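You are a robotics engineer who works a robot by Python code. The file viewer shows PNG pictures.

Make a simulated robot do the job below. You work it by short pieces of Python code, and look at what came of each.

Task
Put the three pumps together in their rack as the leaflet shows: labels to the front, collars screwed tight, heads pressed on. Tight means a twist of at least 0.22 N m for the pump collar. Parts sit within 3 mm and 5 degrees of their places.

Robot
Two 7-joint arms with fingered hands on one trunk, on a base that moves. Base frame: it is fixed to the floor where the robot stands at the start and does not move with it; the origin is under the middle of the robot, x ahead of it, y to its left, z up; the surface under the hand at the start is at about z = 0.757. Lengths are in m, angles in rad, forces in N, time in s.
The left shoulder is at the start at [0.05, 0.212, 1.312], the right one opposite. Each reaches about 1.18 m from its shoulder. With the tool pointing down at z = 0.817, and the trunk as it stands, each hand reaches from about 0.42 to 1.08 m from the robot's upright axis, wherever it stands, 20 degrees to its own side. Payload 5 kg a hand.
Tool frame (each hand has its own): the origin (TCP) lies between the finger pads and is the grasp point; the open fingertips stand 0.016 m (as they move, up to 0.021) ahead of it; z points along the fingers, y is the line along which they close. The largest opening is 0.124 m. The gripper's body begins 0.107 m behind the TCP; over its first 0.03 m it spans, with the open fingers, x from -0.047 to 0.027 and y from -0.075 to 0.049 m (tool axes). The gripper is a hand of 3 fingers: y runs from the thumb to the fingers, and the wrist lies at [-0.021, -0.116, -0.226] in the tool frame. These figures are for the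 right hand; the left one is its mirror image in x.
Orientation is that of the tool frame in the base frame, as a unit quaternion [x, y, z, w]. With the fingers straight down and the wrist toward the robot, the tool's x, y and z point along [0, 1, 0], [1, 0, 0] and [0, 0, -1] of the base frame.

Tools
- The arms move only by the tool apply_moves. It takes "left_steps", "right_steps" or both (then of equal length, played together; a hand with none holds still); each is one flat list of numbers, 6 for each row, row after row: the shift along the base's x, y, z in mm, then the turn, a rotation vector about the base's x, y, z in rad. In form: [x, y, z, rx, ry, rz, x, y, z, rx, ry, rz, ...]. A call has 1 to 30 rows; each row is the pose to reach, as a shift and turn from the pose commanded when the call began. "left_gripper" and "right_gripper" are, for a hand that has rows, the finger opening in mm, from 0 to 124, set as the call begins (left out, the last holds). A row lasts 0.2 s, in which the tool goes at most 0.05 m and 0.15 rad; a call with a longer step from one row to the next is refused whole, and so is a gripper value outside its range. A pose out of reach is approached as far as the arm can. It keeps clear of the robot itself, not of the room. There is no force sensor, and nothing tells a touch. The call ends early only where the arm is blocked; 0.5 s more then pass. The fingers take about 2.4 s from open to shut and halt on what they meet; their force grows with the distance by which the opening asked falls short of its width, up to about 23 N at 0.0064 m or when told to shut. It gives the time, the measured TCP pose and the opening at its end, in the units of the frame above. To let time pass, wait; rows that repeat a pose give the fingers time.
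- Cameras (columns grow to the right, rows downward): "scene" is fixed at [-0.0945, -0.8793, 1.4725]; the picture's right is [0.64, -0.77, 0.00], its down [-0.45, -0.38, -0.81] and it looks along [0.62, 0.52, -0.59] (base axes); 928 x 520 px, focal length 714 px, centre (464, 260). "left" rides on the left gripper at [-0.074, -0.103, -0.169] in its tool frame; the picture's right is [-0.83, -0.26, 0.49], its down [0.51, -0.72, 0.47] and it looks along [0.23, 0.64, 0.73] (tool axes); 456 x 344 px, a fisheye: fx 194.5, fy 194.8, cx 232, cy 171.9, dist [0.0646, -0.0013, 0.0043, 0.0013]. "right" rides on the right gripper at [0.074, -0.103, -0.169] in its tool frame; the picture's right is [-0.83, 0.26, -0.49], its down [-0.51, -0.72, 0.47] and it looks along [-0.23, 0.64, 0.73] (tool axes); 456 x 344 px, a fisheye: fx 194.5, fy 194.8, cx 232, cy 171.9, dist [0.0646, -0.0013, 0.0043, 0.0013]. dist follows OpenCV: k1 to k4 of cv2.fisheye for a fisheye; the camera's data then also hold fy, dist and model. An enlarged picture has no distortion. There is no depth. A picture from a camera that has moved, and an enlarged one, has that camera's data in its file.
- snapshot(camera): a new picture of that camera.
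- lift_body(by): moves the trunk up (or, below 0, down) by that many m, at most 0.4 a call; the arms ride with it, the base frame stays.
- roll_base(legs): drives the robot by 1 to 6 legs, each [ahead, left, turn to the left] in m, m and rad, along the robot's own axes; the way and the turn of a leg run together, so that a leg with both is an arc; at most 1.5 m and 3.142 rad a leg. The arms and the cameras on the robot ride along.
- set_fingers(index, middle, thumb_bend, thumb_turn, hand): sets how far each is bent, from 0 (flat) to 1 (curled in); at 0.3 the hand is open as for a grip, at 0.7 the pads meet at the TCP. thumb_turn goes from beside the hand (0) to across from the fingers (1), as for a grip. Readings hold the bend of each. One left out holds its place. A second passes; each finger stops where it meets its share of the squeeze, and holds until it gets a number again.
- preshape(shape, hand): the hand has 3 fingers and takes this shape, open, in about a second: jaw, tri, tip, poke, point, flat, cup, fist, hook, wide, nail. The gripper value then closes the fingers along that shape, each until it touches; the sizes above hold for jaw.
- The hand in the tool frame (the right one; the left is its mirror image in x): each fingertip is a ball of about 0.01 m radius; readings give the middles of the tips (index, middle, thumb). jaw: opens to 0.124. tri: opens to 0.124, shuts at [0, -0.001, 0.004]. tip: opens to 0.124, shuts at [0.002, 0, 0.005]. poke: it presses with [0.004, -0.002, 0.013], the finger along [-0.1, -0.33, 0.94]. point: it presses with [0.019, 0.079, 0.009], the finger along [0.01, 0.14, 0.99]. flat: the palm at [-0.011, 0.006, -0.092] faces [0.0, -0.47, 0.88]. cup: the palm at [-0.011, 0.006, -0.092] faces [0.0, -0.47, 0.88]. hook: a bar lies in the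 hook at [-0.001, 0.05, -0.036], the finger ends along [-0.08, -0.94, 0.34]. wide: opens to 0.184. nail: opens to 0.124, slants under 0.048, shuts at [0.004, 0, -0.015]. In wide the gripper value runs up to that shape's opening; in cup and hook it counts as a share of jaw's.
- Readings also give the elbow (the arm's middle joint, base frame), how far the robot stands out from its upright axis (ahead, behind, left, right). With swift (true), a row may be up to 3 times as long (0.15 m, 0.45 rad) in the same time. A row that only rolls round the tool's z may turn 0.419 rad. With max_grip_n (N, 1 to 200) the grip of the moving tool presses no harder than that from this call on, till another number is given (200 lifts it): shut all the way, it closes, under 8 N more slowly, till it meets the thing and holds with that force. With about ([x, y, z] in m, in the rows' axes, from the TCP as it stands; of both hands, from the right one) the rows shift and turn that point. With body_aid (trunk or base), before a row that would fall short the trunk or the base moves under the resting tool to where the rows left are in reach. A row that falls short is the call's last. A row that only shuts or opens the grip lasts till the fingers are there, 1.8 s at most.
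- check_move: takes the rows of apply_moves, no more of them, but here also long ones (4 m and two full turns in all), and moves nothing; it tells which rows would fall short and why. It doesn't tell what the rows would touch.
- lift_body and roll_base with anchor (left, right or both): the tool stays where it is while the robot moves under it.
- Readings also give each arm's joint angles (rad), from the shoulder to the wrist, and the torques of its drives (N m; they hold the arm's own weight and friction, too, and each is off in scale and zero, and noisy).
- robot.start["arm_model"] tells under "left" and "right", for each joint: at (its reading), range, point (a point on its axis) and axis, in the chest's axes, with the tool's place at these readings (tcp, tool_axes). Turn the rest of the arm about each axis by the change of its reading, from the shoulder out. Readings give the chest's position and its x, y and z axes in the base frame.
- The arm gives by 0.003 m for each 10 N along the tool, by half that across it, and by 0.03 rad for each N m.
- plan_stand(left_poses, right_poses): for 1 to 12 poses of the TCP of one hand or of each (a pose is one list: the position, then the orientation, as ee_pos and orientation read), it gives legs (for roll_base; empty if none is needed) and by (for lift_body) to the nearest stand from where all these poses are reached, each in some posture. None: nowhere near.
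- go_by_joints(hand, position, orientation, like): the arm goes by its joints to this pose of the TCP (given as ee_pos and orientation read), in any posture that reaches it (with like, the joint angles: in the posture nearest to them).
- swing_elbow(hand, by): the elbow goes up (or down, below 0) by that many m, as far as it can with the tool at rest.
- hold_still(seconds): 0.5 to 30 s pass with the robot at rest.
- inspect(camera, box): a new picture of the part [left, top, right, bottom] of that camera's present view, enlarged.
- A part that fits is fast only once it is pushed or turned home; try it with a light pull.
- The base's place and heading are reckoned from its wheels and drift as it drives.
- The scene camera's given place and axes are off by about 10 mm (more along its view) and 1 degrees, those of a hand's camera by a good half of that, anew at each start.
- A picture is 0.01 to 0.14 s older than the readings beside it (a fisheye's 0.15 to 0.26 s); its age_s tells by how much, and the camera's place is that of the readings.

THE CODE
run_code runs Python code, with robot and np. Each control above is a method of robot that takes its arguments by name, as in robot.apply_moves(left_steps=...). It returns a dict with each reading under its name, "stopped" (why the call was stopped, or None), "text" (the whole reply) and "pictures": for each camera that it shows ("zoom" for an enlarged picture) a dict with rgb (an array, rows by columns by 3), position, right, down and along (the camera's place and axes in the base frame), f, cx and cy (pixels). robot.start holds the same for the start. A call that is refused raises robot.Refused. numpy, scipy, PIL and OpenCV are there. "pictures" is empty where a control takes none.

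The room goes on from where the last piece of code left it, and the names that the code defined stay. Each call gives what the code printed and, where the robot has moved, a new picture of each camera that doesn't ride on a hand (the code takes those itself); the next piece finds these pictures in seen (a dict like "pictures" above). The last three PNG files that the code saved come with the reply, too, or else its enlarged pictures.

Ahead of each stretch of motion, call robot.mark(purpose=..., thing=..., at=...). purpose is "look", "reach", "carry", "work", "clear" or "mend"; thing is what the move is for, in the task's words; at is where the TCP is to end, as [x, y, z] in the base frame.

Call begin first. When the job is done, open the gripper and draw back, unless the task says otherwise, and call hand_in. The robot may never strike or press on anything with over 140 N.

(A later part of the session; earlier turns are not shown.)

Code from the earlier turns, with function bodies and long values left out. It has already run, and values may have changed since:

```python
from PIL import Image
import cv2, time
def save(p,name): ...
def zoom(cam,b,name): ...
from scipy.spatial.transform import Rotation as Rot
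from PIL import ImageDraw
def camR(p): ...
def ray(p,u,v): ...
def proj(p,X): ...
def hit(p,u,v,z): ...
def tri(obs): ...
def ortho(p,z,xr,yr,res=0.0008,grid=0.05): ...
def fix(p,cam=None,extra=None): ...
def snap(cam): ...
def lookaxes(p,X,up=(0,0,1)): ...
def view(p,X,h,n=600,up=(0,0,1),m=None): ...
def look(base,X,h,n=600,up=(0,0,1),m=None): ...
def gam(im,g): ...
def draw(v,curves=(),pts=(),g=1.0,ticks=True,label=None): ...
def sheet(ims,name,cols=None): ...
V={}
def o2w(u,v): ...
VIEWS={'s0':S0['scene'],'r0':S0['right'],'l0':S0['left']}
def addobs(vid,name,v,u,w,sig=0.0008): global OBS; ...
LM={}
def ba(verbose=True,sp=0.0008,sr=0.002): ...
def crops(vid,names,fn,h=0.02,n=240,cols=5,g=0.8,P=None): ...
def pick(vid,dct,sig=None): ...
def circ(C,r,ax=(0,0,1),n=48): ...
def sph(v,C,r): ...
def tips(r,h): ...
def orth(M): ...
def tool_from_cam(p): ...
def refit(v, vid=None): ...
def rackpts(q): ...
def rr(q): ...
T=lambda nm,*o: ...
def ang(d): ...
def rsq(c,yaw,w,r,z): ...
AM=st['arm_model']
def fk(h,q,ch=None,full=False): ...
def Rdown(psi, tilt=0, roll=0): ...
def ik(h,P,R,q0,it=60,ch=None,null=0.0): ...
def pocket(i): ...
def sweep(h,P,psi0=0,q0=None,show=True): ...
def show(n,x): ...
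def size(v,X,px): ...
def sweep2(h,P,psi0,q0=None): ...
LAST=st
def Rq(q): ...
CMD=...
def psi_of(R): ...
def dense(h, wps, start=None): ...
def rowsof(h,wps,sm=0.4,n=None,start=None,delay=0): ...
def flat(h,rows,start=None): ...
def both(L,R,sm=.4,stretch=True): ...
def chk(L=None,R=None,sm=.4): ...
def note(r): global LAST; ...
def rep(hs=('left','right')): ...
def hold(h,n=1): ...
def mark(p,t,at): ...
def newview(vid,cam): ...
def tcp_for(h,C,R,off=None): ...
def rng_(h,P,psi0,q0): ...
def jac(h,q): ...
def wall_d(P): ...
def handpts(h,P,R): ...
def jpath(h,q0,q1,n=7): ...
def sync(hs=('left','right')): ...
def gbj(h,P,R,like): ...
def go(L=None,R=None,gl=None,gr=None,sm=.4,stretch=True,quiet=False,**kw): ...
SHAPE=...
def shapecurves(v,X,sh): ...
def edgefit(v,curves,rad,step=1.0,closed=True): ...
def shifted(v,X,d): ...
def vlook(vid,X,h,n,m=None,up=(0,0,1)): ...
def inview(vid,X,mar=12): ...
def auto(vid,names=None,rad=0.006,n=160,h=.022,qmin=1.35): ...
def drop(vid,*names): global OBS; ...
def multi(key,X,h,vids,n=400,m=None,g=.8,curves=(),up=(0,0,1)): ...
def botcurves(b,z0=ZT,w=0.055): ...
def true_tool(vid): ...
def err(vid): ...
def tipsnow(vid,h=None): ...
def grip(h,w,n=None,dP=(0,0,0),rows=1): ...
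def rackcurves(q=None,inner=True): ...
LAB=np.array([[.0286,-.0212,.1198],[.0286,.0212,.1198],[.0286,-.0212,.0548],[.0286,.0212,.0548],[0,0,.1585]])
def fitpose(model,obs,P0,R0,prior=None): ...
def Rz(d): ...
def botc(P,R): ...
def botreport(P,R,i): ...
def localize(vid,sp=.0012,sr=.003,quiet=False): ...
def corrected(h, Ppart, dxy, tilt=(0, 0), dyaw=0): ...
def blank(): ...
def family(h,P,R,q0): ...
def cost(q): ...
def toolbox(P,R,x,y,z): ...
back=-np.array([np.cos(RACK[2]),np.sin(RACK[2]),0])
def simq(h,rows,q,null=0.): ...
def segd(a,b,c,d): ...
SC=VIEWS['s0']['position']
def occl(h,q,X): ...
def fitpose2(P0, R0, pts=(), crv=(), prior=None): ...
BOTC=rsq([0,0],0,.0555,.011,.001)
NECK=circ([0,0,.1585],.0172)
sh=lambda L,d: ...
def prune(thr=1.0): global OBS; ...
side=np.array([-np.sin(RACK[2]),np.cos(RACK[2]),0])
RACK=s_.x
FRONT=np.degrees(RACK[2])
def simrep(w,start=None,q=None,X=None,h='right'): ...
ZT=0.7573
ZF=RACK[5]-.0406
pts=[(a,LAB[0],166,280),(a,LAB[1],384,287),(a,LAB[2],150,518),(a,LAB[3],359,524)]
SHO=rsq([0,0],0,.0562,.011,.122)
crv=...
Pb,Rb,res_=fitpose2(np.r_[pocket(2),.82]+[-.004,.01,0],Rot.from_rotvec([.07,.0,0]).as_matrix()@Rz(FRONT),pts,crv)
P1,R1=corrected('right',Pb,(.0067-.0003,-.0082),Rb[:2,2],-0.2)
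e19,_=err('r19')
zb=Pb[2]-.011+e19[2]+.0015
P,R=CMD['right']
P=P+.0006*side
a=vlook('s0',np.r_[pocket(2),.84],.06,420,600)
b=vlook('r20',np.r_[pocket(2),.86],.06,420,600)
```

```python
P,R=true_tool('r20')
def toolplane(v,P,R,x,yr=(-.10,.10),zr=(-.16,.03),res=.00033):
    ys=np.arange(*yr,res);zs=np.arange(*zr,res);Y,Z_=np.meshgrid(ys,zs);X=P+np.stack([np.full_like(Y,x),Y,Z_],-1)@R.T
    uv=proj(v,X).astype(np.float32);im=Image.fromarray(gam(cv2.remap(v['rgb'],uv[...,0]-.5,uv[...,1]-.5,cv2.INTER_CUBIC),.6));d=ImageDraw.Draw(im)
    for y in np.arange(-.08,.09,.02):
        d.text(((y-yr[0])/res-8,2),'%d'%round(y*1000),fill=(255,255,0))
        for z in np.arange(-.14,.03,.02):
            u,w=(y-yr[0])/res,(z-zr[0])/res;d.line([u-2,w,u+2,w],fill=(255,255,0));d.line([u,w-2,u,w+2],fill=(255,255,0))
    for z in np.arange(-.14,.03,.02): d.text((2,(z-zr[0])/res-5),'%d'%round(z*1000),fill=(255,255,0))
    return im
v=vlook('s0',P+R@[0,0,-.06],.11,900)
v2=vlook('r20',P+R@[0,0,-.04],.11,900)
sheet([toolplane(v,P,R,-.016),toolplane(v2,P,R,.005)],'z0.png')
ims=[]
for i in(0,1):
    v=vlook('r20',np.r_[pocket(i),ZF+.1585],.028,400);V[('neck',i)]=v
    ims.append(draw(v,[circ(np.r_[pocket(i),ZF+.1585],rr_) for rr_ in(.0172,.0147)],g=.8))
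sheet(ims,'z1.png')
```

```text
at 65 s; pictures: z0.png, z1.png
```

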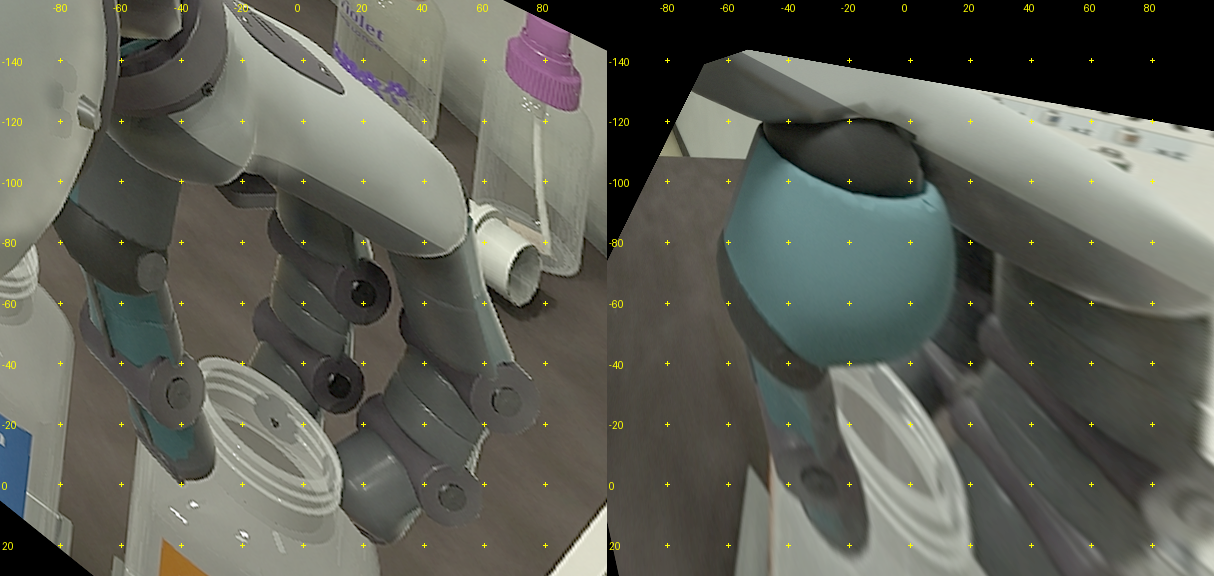

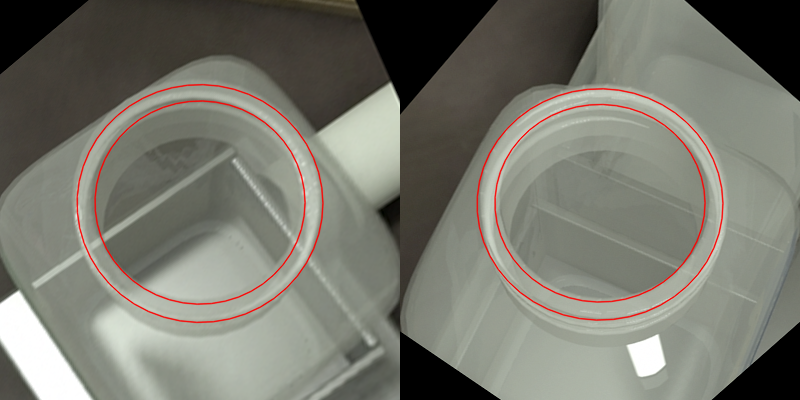

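```python
for k in list(V):
    if isinstance(k,tuple) and len(k)==2 and k[1] in('s0','r0','l0') and k[0] in('bodyA','bodyB','bodyC','sprT','spr12','pis1','pis2','collars','heads'): V[k]=refit(V[k],k[1])
A_tip=T('bodyA',('s0',371,106),('r0',445,68))[0];A_fl=T('bodyA',('s0',289,392),('r0',239.5,450))[0]
B_tip=T('bodyB',('l0',548,146),('r0',554,285))[0];B_fl=T('bodyB',('l0',88,269.5),('r0',94,148.5))[0]
C_fl=T('bodyC',('l0',431,86.5),('r0',485,225.5))[0];C_tu=T('bodyC',('l0',266,280),('r0',214,212))[0]
sT=T('sprT',('l0',164,157),('r0',209,89))[0];s1=T('spr12',('l0',329,148),('s0',209,63),('r0',247,68))[0];s2=T('spr12',('s0',211,175),('r0',184,190))[0]
p2=T('pis2',('l0',240,194),('r0',216,103))[0];unit=lambda v:np.array(v)/np.linalg.norm(v)
BODY={'A':(A_fl,unit(A_tip-A_fl)),'B':(B_fl,unit(B_tip-B_fl)),'C':(C_fl,unit(C_tu-C_fl))};print(BODY,sT,s1,s2,p2)
ZTR=0.7655
def sbox(c,yaw,half,R=None):
    R=Rz(yaw) if R is None else R;c=np.array(c);half=np.array(half)
    def f(X):
        q=np.abs((X-c)@R)-half;return np.linalg.norm(np.maximum(q,0),axis=-1)+np.minimum(q.max(-1),0)
    return f
def scyl(c,r,z0,z1):
    def f(X):
        q=np.stack([np.linalg.norm(X[...,:2]-np.array(c[:2]),axis=-1)-r,np.abs(X[...,2]-(z0+z1)/2)-(z1-z0)/2],-1);return np.linalg.norm(np.maximum(q,0),axis=-1)+np.minimum(q.max(-1),0)
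    return f
def scap(a,b,r):
    a=np.array(a);d=np.array(b)-a
    def f(X): t=np.clip((X-a)@d/(d@d),0,1);return np.linalg.norm(X-a-t[...,None]*d,axis=-1)-r
    return f
def sun(*fs): return lambda X:np.min([f(X) for f in fs],0)
TY=-7.65;tc=(LM['trayFL']+LM['trayNR'])/2;tx,ty=Rz(TY)[:,0],Rz(TY)[:,1];hm=LM['holeM']
OB={'table':lambda X:X[...,2]-ZT,'wall':lambda X:(np.array([.885,-.104,0])-X)@Rz(-8)[:,0],'sidewall':lambda X:wall_d(X),
'tray':sbox([*tc[:2],.7615],TY,[.17,.1645,.004]),
'rim':sun(*[sbox(np.r_[tc[:2],.768]+s*.168*tx,TY,[.002,.1645,.0025]) for s in(1,-1)],*[sbox(np.r_[tc[:2],.768]+s*.1625*ty,TY,[.17,.002,.0025]) for s in(1,-1)]),
'stand':sun(sbox(hm-[0,0,.0025],TY,[.087,.022,.0025]),*[sbox(np.r_[hm[:2],.812]+s*.0845*tx,TY,[.0025,.022,.048]) for s in(1,-1)]),
'rack':sun(sbox([*RACK[:2],.787],FRONT,[.033,.111,.021]),sbox([*RACK[:2],.762],FRONT,[.048,.121,.005])),
'water':scyl([.818,-.068],.03,ZT,.925),'violet':scyl([.8206,-.2866],.019,ZT,.857),'purple':scyl([.818,-.348],.017,ZT,.875),'peach':scyl([.8106,-.405],.017,ZT,.874),'mint':scyl([.805,-.471],.017,ZT,.874)}
lb,lt,lr=np.array([.626,-.472,.76]),np.array([.783,-.49,1.024]),np.array([.575,-.888,.76]);e1=unit(lr-lb);e2=unit((lt-lb)-((lt-lb)@e1)*e1)
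OB['leaflet']=sun(sbox((lt+lr)/2,0,[.21,.155,.003],R=np.array([e1,e2,np.cross(e1,e2)]).T),sbox([.70,-.69,.76],-7,[.1,.205,.004]))
for i in range(3): OB[f'bottle{i}']=sun(sbox([*pocket(i),.83],FRONT,[.028,.028,.066]),scyl(pocket(i),.0178,.88,ZF+.1585))
for k,(f_,d_) in BODY.items(): OB['body'+k]=sun(scap(f_-.004*d_,f_+.066*d_,.014),scap(f_+.07*d_,f_+.143*d_,.004))
for k,c in[('sprT',sT),('spr1',s1),('spr2',s2)]: OB[k]=scyl(c,.011,c[2]-.048,c[2]+.001)
for k,c in[('pis1',LM['pis1']),('pis2',p2),('pis3',LM['pis3'])]: OB[k]=sun(scyl(c,.0065,c[2]-.07,c[2]),scyl(c,.0113,c[2]-.071,c[2]-.06))
for i in(1,2,3): c=LM[f'collar{i}'];OB[f'collar{i}']=sun(scyl(c,.021,ZTR,c[2]-.012),scyl(c,.0165,ZTR,c[2]))
HEAD=[hit(V[('heads','s0')],u,w,ZTR+.0275) for u,w in[(179,114),(247,207),(319,303)]];print(HEAD)
for i,c in enumerate(HEAD): OB[f'head{i+1}']=sun(scyl(c,.016,ZTR,c[2]),scap(c-[0,0,.005],c-.05*tx-[0,0,.008],.004))
for k in('ballA','ballB','ballC'): OB[k]=scap(LM[k],LM[k]+[0,0,1e-5],.0058)
for k in('ring1','ring2','ring3'): OB[k]=scyl(LM[k],.0147,ZTR,LM[k][2])
def chain(pts):
    o=[]
    for a_,b_ in zip(pts[:-1],pts[1:]):
        a_,b_=np.array(a_),np.array(b_);n=max(1,int(np.linalg.norm(b_[:3]-a_[:3])/.008));o+=[a_+(b_-a_)*t for t in np.arange(n+1)/n]
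    return o
def handmodel(w,h='right'):
    yt=w/2+.01;o=[];nm=[]
    for n_,x in(('index',.009),('middle',-.016)):
        c=chain([[x,yt,.005,.010],[x,yt+.013,-.011,.0115],[x*1.05,.054+.55*(yt-.022),-.043,.012],[x*1.15,.038,-.085,.015]]);o+=c;nm+=[n_]*len(c)
    c=chain([[0,-yt,.003,.011],[0,-yt-.009,-.025,.013],[0,-.045-.4*(yt-.026),-.066,.016],[.003,-.042,-.10,.025]]);o+=c;nm+=['thumb']*len(c)
    for x in(-.022,.003):
        c=chain([[x,.025,-.10,.022],[x-.002,-.02,-.135,.025]]);o+=c;nm+=['palm']*len(c)
    c=chain([[-.015,-.045,-.135,.036],[-.021,-.085,-.185,.04]]);o+=c;nm+=['flange']*len(c)
    o+=[np.array([-.021,-.116,-.226,.068])];nm+=['wrist']
    c=chain([[.01,-.09,-.18,.012],[.07,-.108,-.178,.012]])+[np.array([.076,-.108,-.176,.021])];o+=c;nm+=['camera']*len(c)
    o=np.array(o)
    if h=='left': o[:,0]*=-1
    return o,nm
def armmodel(h,q):
    P,R,p,ax=fk(h,q,full=True);f=lambda t,r:np.r_[p[4]+(p[5]-p[4])*t,r]
    return np.array([np.r_[p[2]+(p[3]-p[2])*t,.055] for t in(0,.25,.5,.75)]+[np.r_[p[3]+s*.03*ax[3],.062] for s in(-1,1)]+[np.r_[(p[3]+p[4])/2,.055],f(.15,.08),f(.35,.085),f(.55,.08),f(.8,.055)])
def clear(rows,w,skip=(),h='right',load=None,top=5,qs=None):
    S,nm=handmodel(w,h)
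    if load is not None: S=np.r_[S,load];nm=nm+['load']*len(load)
    best={}
    for k,(P,R) in enumerate(rows):
        X=P+S[:,:3]@R.T;rad=S[:,3];names=nm
        if qs is not None: Am=armmodel(h,qs[k]);X=np.r_[X,Am[:,:3]];rad=np.r_[rad,Am[:,3]];names=nm+['arm']*len(Am)
        for n_,f in OB.items():
            if n_ in skip: continue
            d=f(X)-rad;j=d.argmin()
            if n_ not in best or d[j]<best[n_][0]: best[n_]=(d[j],names[j],k)
    o=sorted(best.items(),key=lambda x:x[1][0])[:top];print('  clear:',', '.join('%s %.0f (%s r%d)'%(n_,1000*d,p_,k) for n_,(d,p_,k) in o));return o[0][1][0]
def plan(w,wd,skip=(),load=None,start=None,q=None,X=None,h='right',sm=.4,top=5):
    rows=rowsof(h,w,sm,start=start);o=simq(h,rows,LAST[h+'_joint angles'] if q is None else q);rg=np.array(AM[h]['range'])
    Q=np.array([x[0] for x in o]);mar=np.minimum(Q-rg[:,0],rg[:,1]-Q).min(0);el=fk(h,Q[-1],full=True)[2][3]
    print(len(rows),'rows; q',np.round(Q[-1],2),'elbow',np.round(el,2),'margins',np.round(mar,2),'err %.3f'%max(x[1] for x in o),'step %.2f'%(np.abs(np.diff(Q,axis=0)).max() if len(Q)>1 else 0),'' if X is None else 'view '+' '.join('%.3f'%occl(h,Q[-1],x) for x in X))
    clear(rows,wd,skip,h,load,top,Q);return Q[-1]
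def Rbody(d,sign=1):
    # tool x toward the body's top (sign 1) or its tip (-1), fingers as far down as that allows
    x=-sign*np.array(d);z=np.array([0,0,-1.]);z=unit(z-(z@x)*x);return np.array([x,np.cross(z,x),z]).T
def Rflat(phi,sign=1):
    z=Rz(phi)[:,0];x=np.array([0,0,sign*1.]);return np.array([x,np.cross(z,x),z]).T
def bodyload(s,sign=1):
    return np.array([[sign*(s-t),0,.004,r_] for t,r_ in[(-.003,.0165),(.015,.014),(.035,.014),(.05,.014),(.064,.014),(.085,.005),(.1,.004),(.115,.004),(.13,.004),(.143,.004)]])
f_,d_=BODY['A'];RA=Rbody(d_);GA=f_+.022*d_-RA@[0,0,.002];up=-RA[:,2]
P,R=CMD['right']
wA=[(P+[0,0,.055],R,.15),([.47,-.43,1.0],Rdown(60)),(GA+.19*up+.015*d_,RA),(GA+.05*up+.005*d_,RA,.2),(GA,RA,.08)]
qA=plan(wA[1:],.044,skip=['bodyA'],start=[P+[0,0,.055],R],X=[GA],top=8)
clear([(GA,RA)],.044,['bodyA'],top=8)
blank()
```

```text
{'A': (array([ 0.3812, -0.3523,  0.7848]), array([ 0.7872,  0.6116, -0.0795])), 'B': (array([ 0.6763, -0.1381,  0.7759]), array([ 0.2886, -0.9561, -0.0506])), 'C': (array([ 0.784 , -0.3608,  0.7755]), array([-0.2296,  0.9716, -0.0569]))} [ 0.6605 -0.3029  0.8057] [0.4853 0.0026 0.8128] [ 0.4546 -0.0447  0.8132] [ 0.5951 -0.2336  0.8368]
[array([0.4009, 0.0053, 0.793 ]), array([ 0.3946, -0.0396,  0.793 ]), array([ 0.3888, -0.0838,  0.793 ])]
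26 rows; q [ 1.76  1.21 -2.11  1.94  2.   -1.06 -1.78] elbow [ 0.24 -0.65  1.27] margins [0.83 0.62 0.45 0.16 0.74 0.69 1.22] err 0.000 step 0.21 view 0.055
  clear: rim 9 (middle r25), rack 11 (index r25), table 12 (middle r25), tray 12 (middle r25), stand 13 (palm r25), bottle1 20 (camera r25), collar3 25 (middle r25), bottle0 26 (thumb r25)
  clear: rim 9 (middle r0), rack 11 (index r0), table 12 (middle r0), tray 12 (middle r0), stand 13 (palm r0), bottle1 20 (camera r0), collar3 25 (middle r0), bottle0 26 (thumb r0)
at 65 s; pictures: z0.png
```

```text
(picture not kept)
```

```python
def slerp(R0,R1,t): return Rot.from_rotvec(Rot.from_matrix(R1@R0.T).as_rotvec()*t).as_matrix()@R0
ZN=ZF+.1585
def carryA(phi):
    RF=Rflat(phi);H=np.r_[pocket(0),ZN+.012+.124]-RF@[0,0,.002];R2=Rz(-22)@RA
    return [(GA+.015*up+.005*d_,RA,.05),(GA+[0,0,.04]+.018*d_+.035*side,R2,.1),(GA+[0,0,.2]+.04*d_+.05*side,Rz(-30)@RA),(np.r_[pocket(0),1.09]+.04*back,slerp(Rz(-30)@RA,RF,.75)),(H+[0,0,.012],RF),(H,RF,.08)],H,RF
for phi in(70,90,105):
    w,H,RF=carryA(phi);print(phi)
    q=plan(w,.028,['bodyA'],bodyload(.022)[:-1],[GA,RA],qA,[np.r_[pocket(0),ZN],H-[0,0,.05]],top=6)
    plan([(np.r_[H[:2],.965],RF,.08)],.045,['bodyA'],None,[H,RF],q,[np.r_[pocket(0),ZN]])
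blank()
```

```text
70
28 rows; q [ 2.32  2.45 -2.4   2.25  2.84 -0.61 -0.36] elbow [-0.27 -0.54  1.15] margins [0.61 0.12 0.16 0.26 0.02 0.86 1.23] err 0.000 step 0.29 view -0.028 0.004
  clear: stand -2 (middle r4), rack -0 (load r0), rim 3 (load r0), bottle0 5 (load r0), tray 5 (load r0), table 9 (load r0)
8 rows; q [ 2.49  2.55 -2.55  2.1   2.63 -0.73 -0.31] elbow [-0.26 -0.5   1.08] margins [0.48 0.02 0.02 0.27 0.02 1.28 2.55] err 0.011 step 0.16 view 0.017
  clear: bottle1 9 (middle r7), bottle0 18 (middle r7), bottle2 55 (middle r7), rack 118 (palm r7), table 119 (wrist r7)
90
27 rows; q [ 2.37  2.24 -2.42  2.09  2.84 -0.92 -0.31] elbow [-0.19 -0.6   1.17] margins [0.57 0.32 0.15 0.42 0.02 0.83 1.23] err 0.000 step 0.29 view 0.015 0.031
  clear: stand -3 (middle r4), rack -0 (load r0), rim 3 (load r0), bottle0 5 (load r0), tray 5 (load r0), table 9 (load r0)
8 rows; q [ 2.74  2.55 -2.55  1.94  2.4  -1.16 -0.08] elbow [-0.19 -0.5   1.01] margins [0.22 0.02 0.02 0.43 0.02 0.85 2.61] err 0.005 step 0.32 view 0.039
  clear: bottle1 7 (middle r7), bottle0 18 (middle r7), bottle2 35 (palm r7), rack 113 (palm r7), table 119 (wrist r7)
105
25 rows; q [ 2.46  2.09 -2.49  1.97  2.84 -1.14 -0.3 ] elbow [-0.13 -0.64  1.17] margins [0.46 0.47 0.07 0.48 0.02 0.76 1.23] err 0.000 step 0.29 view 0.009 0.049
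  clear: stand -2 (middle r4), rack -0 (load r0), rim 3 (load r0), bottle0 5 (load r0), tray 6 (load r0), table 9 (load r0)
8 rows; q [ 2.35  2.05 -2.55  1.93  2.84 -1.08 -0.46] elbow [-0.12 -0.65  1.2 ] margins [0.49 0.47 0.02 0.54 0.02 0.86 2.54] err 0.033 step 0.04 view 0.031
  clear: bottle1 -1 (palm r7), bottle0 18 (middle r7), bottle2 18 (palm r7), rack 111 (palm r7), table 119 (wrist r7)
at 65 s; pictures: z0.png
```

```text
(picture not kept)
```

```python
rgR=np.array(AM['right']['range'])
def margin(q,h='right'): rg=np.array(AM[h]['range']);return np.minimum(q-rg[:,0],rg[:,1]-q).min()
def allik(h,P,R,n=40,seed=0):
    rs=np.random.RandomState(seed);rg=np.array(AM[h]['range']);o=[]
    for k in range(n):
        q,e,er=ik(h,P,R,rg[:,0]+(rg[:,1]-rg[:,0])*(.15+.7*rs.rand(7)),it=45,null=.15)
        if e<.001 and er<.005 and all(np.abs(q-x).max()>.5 for x in o): o.append(q)
    return sorted(o,key=lambda q:-margin(q,h))
t0=time.time()
for sign,phi in[(1,50),(1,75),(1,95),(-1,0),(-1,37),(-1,70)]:
    i=0 if sign==1 else 2
    RF=Rflat(phi,sign);P=np.r_[pocket(i),1.0];print('sign',sign,'phi',phi)
    for q in allik('right',P,RF,16)[:4]:
        print('   ',np.round(q,2),'m %.2f'%margin(q),'elbow',np.round(fk('right',q,full=True)[2][3],2),'view %.3f'%occl('right',q,np.r_[pocket(i),ZN]))
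print(time.time()-t0);blank()
```

```text
sign 1 phi 50
    [-0.1   1.8  -1.02  2.3   1.53  1.43  1.06] m 0.21 elbow [ 0.1  -0.69  1.38] view -0.055
    [-0.57  0.22  0.66  2.3   2.2  -0.54  0.  ] m 0.21 elbow [-0.3  -0.34  1.01] view -0.017
    [ 1.32  1.82 -2.24  2.3   1.39  1.1   1.09] m 0.21 elbow [-0.04 -0.68  1.35] view -0.017
    [-0.08  1.8  -1.04  2.3  -1.62 -1.42 -2.09] m 0.21 elbow [ 0.09 -0.69  1.38] view -0.053
sign 1 phi 75
    [ 0.    0.02  1.    2.11  1.87 -1.53  0.36] m 0.40 elbow [-0.09 -0.25  0.86] view 0.005
    [ 0.1   1.83 -1.08  2.11  1.09  1.22  1.44] m 0.40 elbow [ 0.08 -0.68  1.4 ] view -0.069
    [ 0.9   1.79 -1.73  2.11  0.94  1.05  1.56] m 0.40 elbow [ 0.   -0.69  1.37] view -0.044
    [-0.07  1.86 -0.94  2.11 -2.02 -1.27 -1.73] m 0.40 elbow [ 0.11 -0.68  1.41] view -0.062
sign 1 phi 95
    [-0.36  1.94 -0.62  1.96  0.86  1.34  1.63] m 0.55 elbow [ 0.17 -0.67  1.41] view 0.000
    [ 0.33  1.76 -1.1   1.96  0.64  1.16  1.83] m 0.55 elbow [ 0.06 -0.69  1.37] view -0.038
    [-0.21  1.87 -0.7   1.96 -2.35 -1.28 -1.45] m 0.52 elbow [ 0.13 -0.68  1.4 ] view -0.010
    [-0.03  0.27  0.82  1.96  2.06 -1.62  0.29] m 0.38 elbow [-0.09 -0.37  0.88] view 0.036
sign -1 phi 0
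    [-0.07  0.27  0.91  2.05 -1.16  1.31  0.39] m 0.47 elbow [-0.11 -0.37  0.89] view 0.010
    [ 0.11  1.93 -1.03  2.05 -2.02 -1.26  1.6 ] m 0.47 elbow [ 0.1  -0.67  1.45] view -0.046
    [ 0.11  0.15  1.02  2.05  1.85 -1.52 -2.68] m 0.33 elbow [-0.04 -0.31  0.85] view 0.010
    [-0.87  0.94  0.72  2.05 -0.    0.71 -0.59] m 0.28 elbow [-0.19 -0.61  1.2 ] view 0.010
sign -1 phi 37
    [ 0.48  1.74 -1.05  1.67  0.3   1.45 -0.91] m 0.56 elbow [ 0.06 -0.69  1.36] view -0.058
    [-0.69  1.23  0.59  1.67 -0.16  1.42 -0.44] m 0.46 elbow [-0.06 -0.67  1.22] view -0.026
    [-0.07  0.72  0.66  1.67 -0.74  1.7   0.13] m 0.30 elbow [-0.06 -0.55  0.99] view -0.026
    [-0.3   1.95 -0.57  1.67 -2.57 -1.58  1.96] m 0.29 elbow [ 0.16 -0.66  1.42] view -0.026
sign -1 phi 70
    [ 1.15  1.47 -1.39  1.36 -0.19  1.93 -0.62] m 0.08 elbow [ 0.11 -0.68  1.26] view -0.038
    [ 0.32  1.36 -0.36  1.36 -0.33  1.97 -0.44] m 0.03 elbow [ 0.08 -0.68  1.2 ] view -0.008
    [ 0.31  1.35 -0.33  1.36  2.8  -1.98  2.71] m 0.03 elbow [ 0.08 -0.68  1.2 ] view -0.008
    [-0.8   2.2  -0.26  1.36 -2.8  -1.98  1.81] m 0.03 elbow [ 0.31 -0.6   1.4 ] view 0.032
3.0928242206573486
at 65 s; pictures: z0.png
```

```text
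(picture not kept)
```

```python
P,R=CMD['right'];Pup=P+[0,0,.06]
q0=simq('right',rowsof('right',[(Pup,R)]),LAST['right_joint angles'])[-1][0]
HA=GA+.17*up+.012*d_
def jplan(q0,q1,wd,skip=(),load=None,h='right',n=25):
    Q=[np.array(q0)+(np.array(q1)-q0)*t for t in np.linspace(0,1,n)];rows=[fk(h,q) for q in Q];Pp=np.array([r_[0] for r_ in rows])
    d=unit(Pp[-1]-Pp[0]);dev=np.linalg.norm(np.cross(Pp-Pp[0],d),axis=1).max();el=np.array([fk(h,q,full=True)[2][3] for q in Q])
    print('  joint path: off line %.2f, sinks %.3f, to scene camera %.2f, most joint %.2f'%(dev,min(Pp[0,2],Pp[-1,2])-Pp[:,2].min(),np.linalg.norm(el-SC,axis=1).min(),np.abs(np.array(q1)-q0).max()));clear(rows,wd,skip,h,load,5,Q)
def carryA(phi):
    RF=Rflat(phi);H=np.r_[pocket(0),ZN+.012+.124]-RF@[0,0,.002];R2=Rz(-22)@RA
    return [(GA+.015*up+.003*d_,RA,.05),(GA+[0,0,.04]+.006*d_+.035*side,R2,.1),(GA+[0,0,.12]+.012*d_+.06*side,Rz(-30)@RA),(GA+[0,0,.2]+.02*d_+.06*side,slerp(Rz(-30)@RA,RF,.1)),(np.r_[pocket(0),1.085]+.04*back,slerp(Rz(-30)@RA,RF,.75)),(H+[0,0,.012],RF),(H,RF,.08)],H,RF
for seed in([.6,1.75,-.8,2.0,-1.1,1.2,1.2],[0,1.9,-.3,2.0,-.9,1.1,1.],[-.5,2.1,.1,2.0,-.7,1.1,.9]):
    qh,e,er=ik('right',HA,RA,seed);print('hover',np.round(qh,2),np.round(fk('right',qh,full=True)[2][3],2));jplan(q0,qh,.045)
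    q=plan([(GA+.05*up+.004*d_,RA),(GA,RA,.08)],.044,['bodyA'],None,[HA,RA],qh,[GA])
    w,H,RF=carryA(97)
    q=plan(w,.028,['bodyA'],bodyload(.022)[:-1],[GA,RA],q,[np.r_[pocket(0),ZN],H-[0,0,.05]],top=6)
    plan([(np.r_[H[:2],.965],RF,.08)],.045,['bodyA'],None,[H,RF],q,[np.r_[pocket(0),ZN]])
blank()
```

```text
hover [ 0.76  1.16 -0.54  2.09 -1.28  1.71  1.71] [ 0.16 -0.64  1.14]
  joint path: off line 0.27, sinks 0.000, to scene camera 0.29, most joint 2.62
  clear: bottle2 39 (thumb r0), bottle1 51 (thumb r0), bottle0 73 (index r24), stand 77 (middle r24), rack 143 (index r24)
8 rows; q [ 0.57  1.11 -0.63  1.94 -1.49  1.54  1.49] elbow [ 0.13 -0.63  1.09] margins [1.72 1.4  1.93 0.43 1.37 0.31 1.31] err 0.000 step 0.06 view -0.034
  clear: rim 9 (middle r7), rack 11 (index r7), table 12 (middle r7), tray 12 (middle r7), stand 13 (palm r7)
25 rows; q [ 0.31  1.89 -1.05  2.03  0.66  1.2   1.87] elbow [ 0.07 -0.68  1.44] margins [1.41 0.65 1.51 0.47 1.37 0.46 0.93] err 0.000 step 0.18 view -0.022 -0.036
  clear: rack -1 (load r0), rim 3 (load r0), bottle0 4 (load r0), tray 5 (load r0), stand 6 (middle r4), table 9 (load r0)
8 rows; q [ 0.27  1.69 -1.04  1.88  0.57  1.16  1.87] elbow [ 0.07 -0.69  1.34] margins [1.42 0.68 1.51 0.49 2.2  0.81 1.13] err 0.000 step 0.03 view -0.027
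  clear: bottle1 4 (palm r7), bottle0 18 (middle r7), bottle2 26 (palm r7), rack 112 (palm r7), table 119 (wrist r7)
hover [-0.54  2.08  0.37  2.09 -0.78  1.04  1.31] [ 0.26 -0.62  1.44]
  joint path: off line 0.18, sinks 0.000, to scene camera 0.25, most joint 2.70
  clear: bottle2 39 (thumb r0), bottle1 51 (thumb r0), bottle0 73 (index r24), stand 77 (middle r24), rack 143 (index r24)
8 rows; q [-0.95  2.15  0.42  1.94 -0.82  0.8   1.15] elbow [ 0.32 -0.61  1.36] margins [0.2  0.42 2.15 0.43 2.04 0.99 1.7 ] err 0.000 step 0.10 view 0.055
  clear: rim 9 (middle r7), rack 11 (index r7), table 12 (middle r7), tray 12 (middle r7), stand 13 (palm r7)
25 rows; q [-0.63  0.89  0.68  2.03 -0.42  1.07  2.95] elbow [-0.17 -0.6   1.13] margins [0.21 0.42 1.87 0.47 2.04 0.71 0.04] err 0.000 step 0.20 view 0.016 0.041
  clear: rack -1 (load r0), rim 3 (load r0), bottle0 4 (load r0), tray 5 (load r0), stand 6 (middle r4), table 9 (load r0)
8 rows; q [-0.51  0.87  0.46  1.88 -0.45  1.11  2.81] elbow [-0.15 -0.59  1.09] margins [0.53 1.27 1.89 0.49 2.41 0.9  0.06] err 0.000 step 0.04 view 0.047
  clear: bottle1 4 (palm r7), bottle0 18 (middle r7), bottle2 26 (palm r7), rack 112 (palm r7), table 119 (wrist r7)
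hover [-0.47  2.22  0.2   2.09 -0.61  0.93  1.16] [ 0.28 -0.59  1.49]
  joint path: off line 0.16, sinks 0.000, to scene camera 0.25, most joint 2.62
  clear: bottle2 39 (thumb r0), bottle1 51 (thumb r0), bottle0 73 (index r24), stand 77 (middle r24), rack 143 (index r24)
8 rows; q [-0.89  2.25  0.29  1.94 -0.67  0.72  1.03] elbow [ 0.35 -0.58  1.39] margins [0.26 0.32 2.28 0.43 2.2  1.09 1.85] err 0.000 step 0.10 view 0.055
  clear: rim 9 (middle r7), rack 11 (index r7), table 12 (middle r7), tray 12 (middle r7), stand 13 (palm r7)
25 rows; q [ 0.18  1.92 -0.96  2.03  0.71  1.24  1.83] elbow [ 0.09 -0.67  1.45] margins [0.27 0.32 1.6  0.47 2.15 0.77 1.18] err 0.000 step 0.13 view -0.013 -0.025
  clear: rack -1 (load r0), rim 3 (load r0), bottle0 4 (load r0), tray 5 (load r0), stand 6 (middle r4), table 9 (load r0)
8 rows; q [ 0.12  1.7  -0.91  1.88  0.59  1.18  1.85] elbow [ 0.07 -0.69  1.34] margins [1.28 0.65 1.61 0.49 2.15 0.77 1.16] err 0.000 step 0.04 view -0.020
  clear: bottle1 4 (palm r7), bottle0 18 (middle r7), bottle2 26 (palm r7), rack 112 (palm r7), table 119 (wrist r7)
at 65 s; pictures: z0.png
```

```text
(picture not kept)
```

```python
def Ry(d): return Rot.from_euler('y',d,degrees=True).as_matrix()
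def bodyload(s,sign=1,lean=0):
    L=np.array([[sign*(s-t),0,0,r_] for t,r_ in[(-.003,.0165),(.015,.014),(.035,.014),(.05,.014),(.064,.014),(.085,.005),(.1,.004),(.115,.004),(.13,.004),(.143,.004)]])
    L[:,:3]=L[:,:3]@Ry(-sign*lean)+[0,0,.002];return L
# lean>0: the wrist leans toward the body's top
def Rg(d,sign,lean): return Rbody(d,sign)@Ry(-sign*lean)
def Rf(phi,sign,lean): return Rflat(phi,sign)@Ry(-sign*lean)
lean=7;sA=.021;RA=Rg(d_,1,lean);print(RA[:,2],d_);GA=f_+sA*d_-RA@[0,0,.002];up=np.array([0,0,1.]);HA=GA+.17*up+.012*d_
qh,e,er=ik('right',HA,RA,[-.5,2.1,.1,2.0,-.7,1.1,.9]);print(np.round(qh,2));jplan(q0,qh,.045)
qg=plan([(GA+.05*up+.004*d_,RA),(GA,RA,.08)],.044,['bodyA'],None,[HA,RA],qh,[GA],top=7)
def carryA(phi):
    RF=Rf(phi,1,lean);H=np.r_[pocket(0),ZN+.012+.146-sA]-RF@[0,0,.002];R2=Rz(-22)@RA
    return [(GA+.015*up+.003*d_,RA,.05),(GA+[0,0,.04]+.008*d_+.035*side,R2,.1),(GA+[0,0,.12]+.015*d_+.06*side,Rz(-30)@RA),(GA+[0,0,.2]+.02*d_+.06*side,slerp(Rz(-30)@RA,RF,.1)),(np.r_[pocket(0),1.085]+.04*back,slerp(Rz(-30)@RA,RF,.75)),(H+[0,0,.012],RF),(H,RF,.08)],H,RF
for phi in(100,110,120,130):
    w,H,RF=carryA(phi);print(phi)
    q=plan(w,.028,['bodyA','rack','rim','tray'],bodyload(sA,1,lean)[:-1],[GA,RA],qg,[np.r_[pocket(0),ZN],H-[0,0,.05],H],top=4)
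    plan([(np.r_[H[:2],.965],RF,.08)],.045,['bodyA'],None,[H,RF],q,[np.r_[pocket(0),ZN]],top=3)
blank()
```

```text
[ 0.0336  0.0261 -0.9991] [ 0.7872  0.6116 -0.0795]
[-0.37  2.11  0.12  2.15 -0.67  0.89  1.1 ]
  joint path: off line 0.15, sinks 0.000, to scene camera 0.25, most joint 2.52
  clear: bottle2 39 (thumb r0), bottle1 51 (thumb r0), bottle0 62 (thumb r24), stand 83 (middle r24), rack 137 (index r24)
8 rows; q [-0.87  2.15  0.29  1.98 -0.7   0.68  0.95] elbow [ 0.31 -0.61  1.38] margins [0.28 0.41 2.27 0.37 2.15 1.13 1.91] err 0.000 step 0.12 view 0.046
  clear: rack 10 (index r7), rim 10 (middle r7), bottle1 11 (camera r7), table 12 (index r7), bottle0 13 (thumb r7), tray 13 (middle r7), stand 26 (palm r7)
100
25 rows; q [ 0.25  1.96 -0.98  2.05  0.63  1.16  1.84] elbow [ 0.08 -0.67  1.47] margins [0.29 0.41 1.58 0.46 2.16 0.85 1.16] err 0.000 step 0.15 view -0.002 -0.017 -0.025
  clear: bottle0 4 (load r0), table 11 (load r0), stand 11 (middle r4), bottle1 13 (camera r0)
9 rows; q [ 0.19  1.74 -0.94  1.91  0.52  1.1   1.84] elbow [ 0.07 -0.69  1.36] margins [1.34 0.61 1.58 0.47 2.24 0.85 1.16] err 0.000 step 0.03 view -0.023
  clear: bottle1 13 (palm r8), bottle0 17 (middle r8), bottle2 27 (palm r8)
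110
24 rows; q [ 0.14  1.94 -0.81  1.97  0.48  1.22  1.95] elbow [ 0.1  -0.67  1.45] margins [0.29 0.41 1.75 0.47 2.16 0.78 1.05] err 0.000 step 0.16 view 0.028 0.009 0.000
  clear: bottle0 4 (load r0), stand 11 (middle r4), table 11 (load r0), bottle1 13 (camera r0)
9 rows; q [ 0.05  1.7  -0.71  1.84  0.32  1.16  2.  ] elbow [ 0.08 -0.69  1.35] margins [1.21 0.63 1.76 0.54 2.39 0.79 1.  ] err 0.000 step 0.04 view -0.017
  clear: bottle1 10 (palm r8), bottle0 17 (middle r8), bottle2 20 (palm r8)
120
23 rows; q [-0.    1.92 -0.62  1.91  0.34  1.3   2.04] elbow [ 0.12 -0.67  1.44] margins [0.29 0.41 1.95 0.47 2.16 0.7  0.96] err 0.000 step 0.16 view 0.055 0.034 0.025
  clear: bottle0 4 (load r0), stand 11 (middle r4), table 11 (load r0), bottle1 14 (camera r0)
9 rows; q [-0.15  1.63 -0.39  1.77  0.09  1.24  2.17] elbow [ 0.08 -0.69  1.31] margins [1.   0.65 1.96 0.61 2.53 0.71 0.83] err 0.000 step 0.05 view -0.039
  clear: bottle1 10 (palm r8), bottle2 12 (palm r8), bottle0 17 (middle r8)
130
23 rows; q [-0.19  1.93 -0.39  1.85  0.24  1.39  2.09] elbow [ 0.15 -0.67  1.43] margins [0.29 0.41 2.16 0.47 2.16 0.61 0.91] err 0.000 step 0.15 view 0.083 0.061 0.046
  clear: bottle0 4 (load r0), stand 11 (middle r4), table 11 (load r0), bottle1 13 (camera r0)
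9 rows; q [-0.71  1.81  0.08  1.71  0.14  1.36  2.07] elbow [ 0.16 -0.68  1.34] margins [0.44 0.64 2.18 0.67 2.63 0.62 0.88] err 0.000 step 0.11 view 0.022
  clear: bottle2 7 (palm r8), bottle1 14 (palm r8), bottle0 17 (middle r8)
at 65 s; pictures: z0.png
```

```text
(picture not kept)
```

```python
P,R=CMD['right']
mark('clear','lotion bottle',Pup)
r=grip('right',44)
r=go(R=[(Pup,R,.18)],sm=.3,quiet=True)
mark('reach','pump body',GA)
r=gbj('right',HA,RA,qh)
newview('r21','right');ims=auto('r21');localize('r21');err('r21')
def bodycurves(f,d,col=(255,0,0)):
    return [(circ(f+t*d,r_,d),col) for t,r_ in[(-.0135,.0139),(-.0012,.0176),(.0012,.0176),(.0688,.0138),(.0805,.004),(.146,.004)]]
sheet(multi('A1',f_+.065*d_,.09,['r21'],800,600,curves=bodycurves(f_,d_)),'z0.png')
```

```text
t 66.9 w 0.0447 tips [[0.0078, 0.0317, 0.0052], [-0.0146, 0.0314, 0.0051], [0.0006, -0.0338, 0.0041]]
right t 77.0 cmd [ 0.4071 -0.3321  0.9542] psi 127.8 err mm [-1.1  0.4 -0.7] mrad [ 1. -2. -2.] w 0.0442 q [-0.33  2.12  0.1   2.16 -0.66  0.88  1.09] elbow [ 0.24 -0.62  1.48]
r21 VEX [-0.2 -0.   1.1 -0.   1.2 -1.3] {'holeF': 0.1, 'holeM': 0.7, 'holeN': 8.2, 'ballB': 0.1, 'ballC': 0.1, 'pegB3': 0.1, 'collar3': 0.2, 'collar2': 0.2, 'collar1': 3.8}
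r21 camera says true-cmd mm [ 0.   0.4 -0.4] mrad [-0.1 -3.3 -2.5]
at 77 s; pictures: scene, z0.png
```

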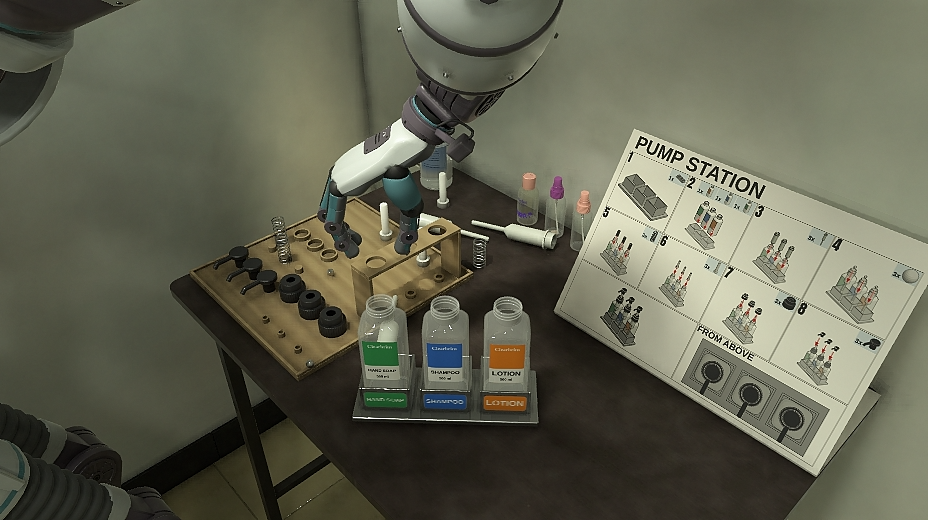

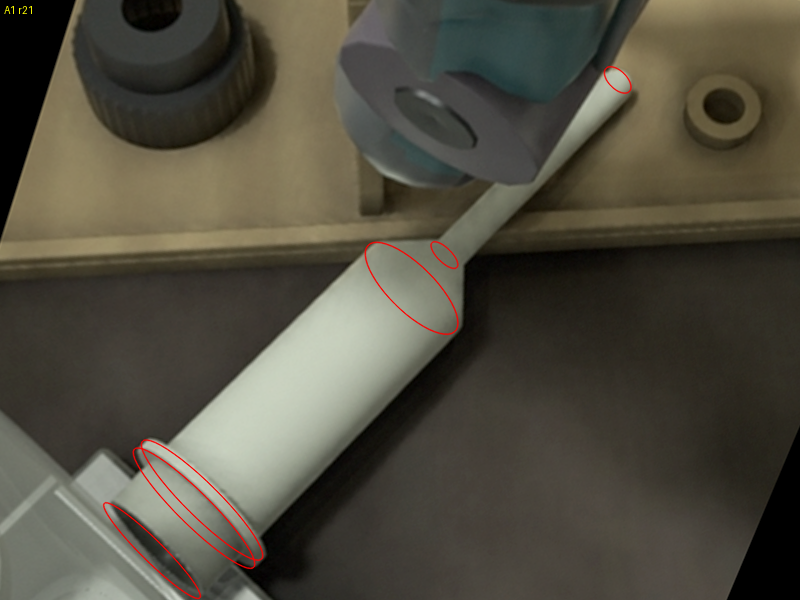

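```python
P,R=true_tool('r21');S,nm=handmodel(.044)
v=vlook('s0',P+R@[.02,-.04,-.1],.13,900,800)
draw(v,[sph(v,P+R@s_[:3],s_[3]) for s_,n_ in list(zip(S,nm))[::2]+[(S[-1],0)]],g=.7).save('z0.png')
print(VIEWS['r21']['position'],R.T@(VIEWS['r21']['position']-P))
```

```text
[ 0.4054 -0.4494  1.1099] [ 0.0662 -0.0924 -0.159 ]
at 77 s; pictures: z0.png
```

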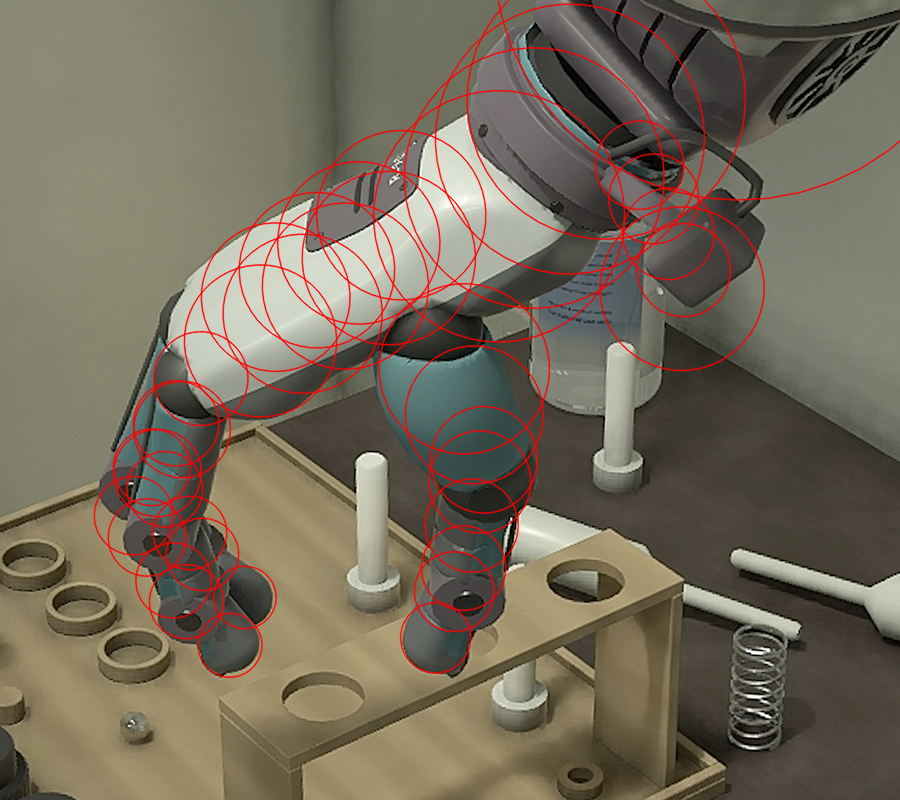

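```python
sA=.021;f_=f_+.0008*d_;GA=f_+sA*d_-RA@[0,0,.002]
Gc=GA-np.array([-.0005,0,.001])
r=go(R=[(Gc+.05*up+.004*d_,RA,.18),(Gc,RA,.07)],sm=.3)
newview('r22','right');ims=auto('r22');localize('r22');err('r22');Tn=tipsnow('r22')
a=multi('A2',f_+.02*d_,.055,['r22'],500,curves=bodycurves(f_,d_)+[(sph(VIEWS['r22'],t,.01),(255,255,0)) for t in Tn])
print((Tn-f_)@d_,[np.round(np.cross(d_,np.cross(t-f_,d_)),4) for t in Tn])
sheet(a,'z0.png')
```

```text
9 rows
right t 79.2 cmd [ 0.3988 -0.339   0.7841] psi 127.8 err mm [2.5 2.2 0.9] mrad [ 1. -2. -2.] w 0.0442 q [-0.84  2.17  0.26  1.98 -0.68  0.66  0.93] elbow [ 0.32 -0.6   1.38]
r22 VEX [ 1.8 -0.7  1.  -0.9 -0.8 -2.4] {'ring3': 8.3, 'holeF': 0.2, 'holeM': 5.9, 'holeN': 7.7, 'ballA': 8.7, 'ballB': 0.1, 'ballC': 7.2, 'peg2': 6.1, 'pegB3': 10.0, 'collar3': 9.0, 'collar2': 7.8}
r22 camera says true-cmd mm [ 2.1  1.2 -0.2] mrad [-3.2 -5.8  0.1]
[0.0163 0.0388 0.0235] [array([-0.0189,  0.0236, -0.0051]), array([-0.019 ,  0.0241, -0.0024]), array([ 0.021 , -0.0274, -0.0029])]
at 79 s; pictures: scene, z0.png
```

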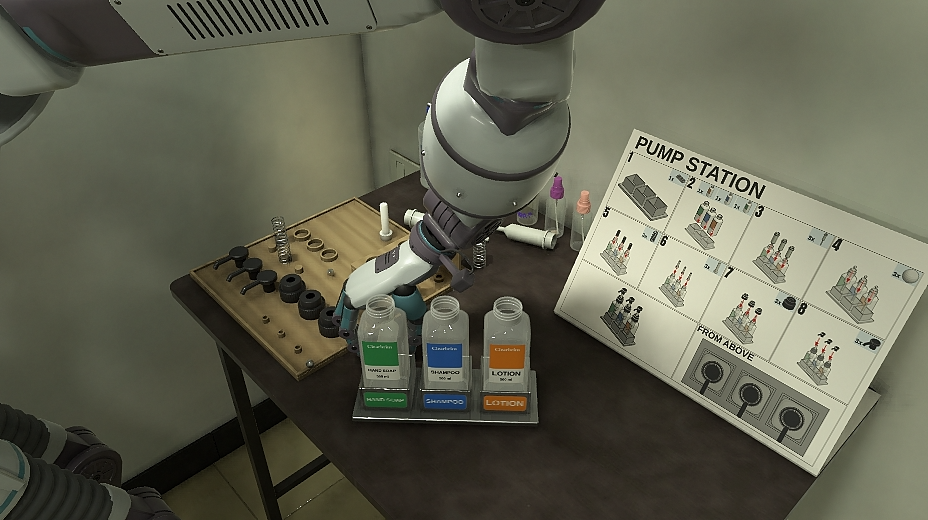

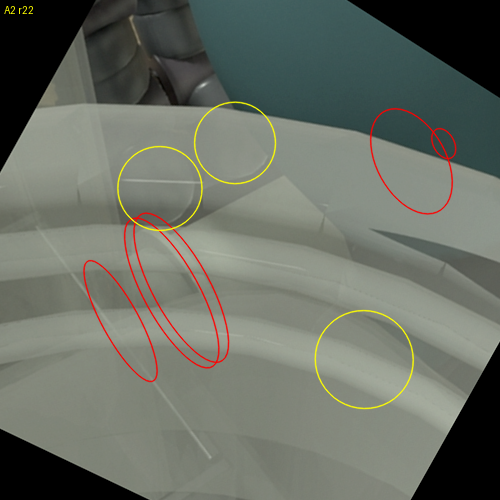

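```python
drop('r22',*SHAPE)
r=grip('right',0,12,dP=-.0025*d_,rows=3);assert .02<r['right_gripper_width']<.034
w,H,RF=carryA(118)
c=chk(R=w);assert 'every row' in c['text']
mark('carry','pump body',np.r_[H[:2],.965])
r=go(R=w);print(r['right_fingertips'])
newview('r23','right');err('r23')
ideal=np.r_[pocket(0),ZN+.012+.146];dn=np.array([0,0,-1.])
a=multi('A3',ideal-[0,0,.08],.06,['s0'],480,860,curves=bodycurves(ideal,dn)+[circ(np.r_[pocket(0),ZN],.0145)])
b=multi('A3',ideal-[0,0,.02],.06,['r23'],480,860,curves=bodycurves(ideal,dn))
sheet(a+b,'z0.png')
```

```text
t 80.3 w 0.0233 tips [[0.0086, 0.0213, 0.0054], [-0.0147, 0.0194, 0.0053], [0.001, -0.0239, 0.0043]]
23 rows: every row is in reach
right fingertips at the last pose, as now bent (base frame): [[0.365, -0.38, 1.07], [0.365, -0.383, 1.048], [0.326, -0.403, 1.064]]
23 rows
right t 85.2 cmd [ 0.3491 -0.3954  1.063 ] psi 28.0 err mm [-0.   0.   1.5] mrad [ 1.  3. -0.] w 0.0213 q [ 0.    1.93 -0.64  1.92  0.38  1.28  2.02] elbow [ 0.12 -0.67  1.45]
[[0.0087, 0.0195, 0.005], [-0.0163, 0.0186, 0.0053], [0.0007, -0.0222, 0.0033]]
r23 camera says true-cmd mm [1.8 0.6 0.8] mrad [-1.9  1.5 -0.1]
at 85 s; pictures: scene, z0.png
```

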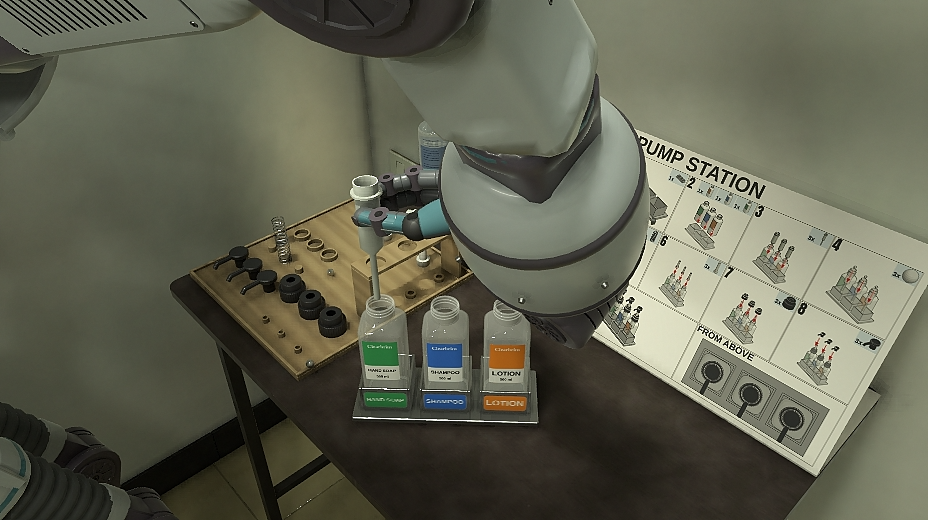

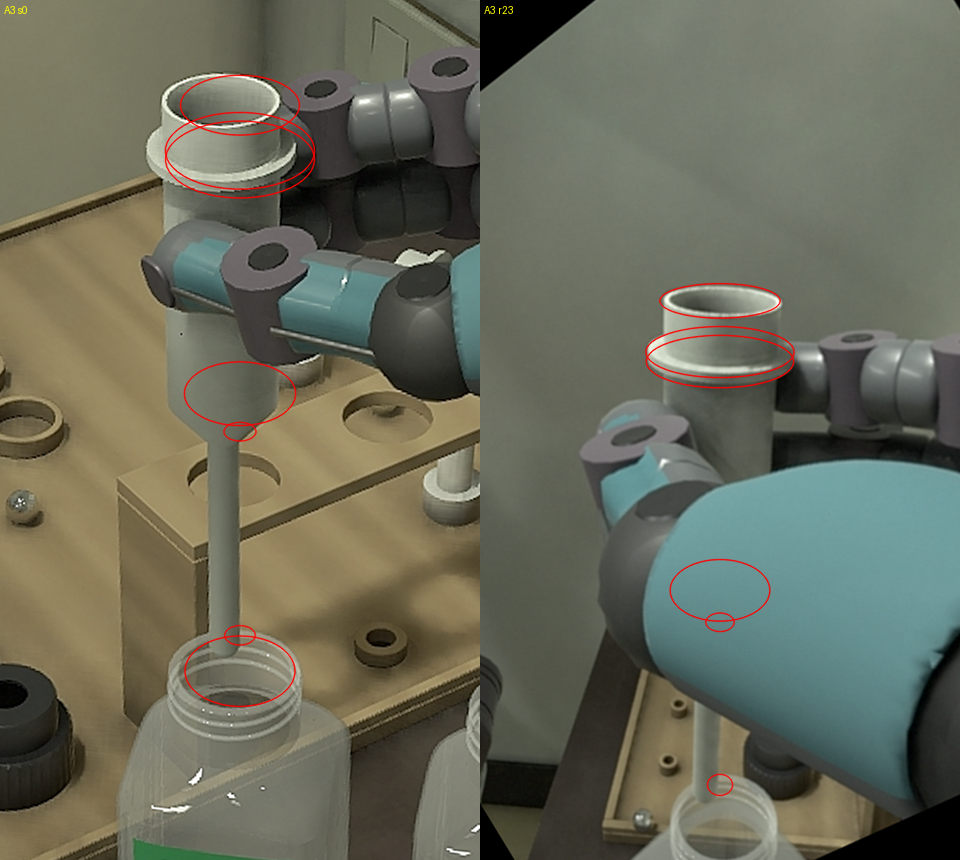

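```python
ims=auto('r23',['ballC','pegB3','collar3','collar2']);localize('r23');err('r23')
V[('A3','r23')]=refit(V[('A3','r23')],'r23')
top=show('top',T('A3',('s0',221,101),('r23',241.5,301)));fl=show('flange',T('A3',('s0',221.5,149),('r23',240,356)));tip=show('tip',T('A3',('s0',225,649),('r23',226,797)))
ax=unit(top-tip);print(ax,np.linalg.norm(top-tip))
def neckfit(vid,i,z=None,rs_=(.0145,.0171),c=None,rad=.003):
    X=np.r_[pocket(i) if c is None else c[:2],ZN if z is None else z];v=vlook(vid,X,.026,260);d,q=edgefit(v,[circ(X,r_) for r_ in rs_],rad/.026*130)
    u=proj(v,X)+d;Y=hit(v,*u,X[2]);return Y,(v,*u),draw(v,[circ(Y,r_) for r_ in rs_],g=.8,label='%s %.2f'%(vid,q))
n1=neckfit('s0',0);n2=neckfit('r23',0);print(n1[0],n2[0],tri([n1[1],n2[1]]),pocket(0))
sheet(ims+[n1[2],n2[2]],'z0.png')
```

```text
r23 VEX [-1.3  0.1  0.2  0.1 -4.8  1.6] {'ballC': 0.1, 'pegB3': 0.2}
r23 camera says true-cmd mm [0.6 1.7 2.4] mrad [2.5 2.9 2. ]
top [ 0.3475 -0.3881  1.0966] [0.5, 0.5]
flange [ 0.3473 -0.3882  1.0832] [0.1, 0.1]
tip [ 0.3425 -0.3944  0.9366] [0.0, 0.0]
[0.0316 0.0393 0.9987] 0.16021656931586697
[ 0.3465 -0.3929  0.9258] [ 0.348  -0.3937  0.9258] (array([ 0.3481, -0.3914,  0.9236]), [np.float64(0.4), np.float64(0.4)]) [ 0.3482 -0.3937]
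at 85 s; pictures: z0.png
```

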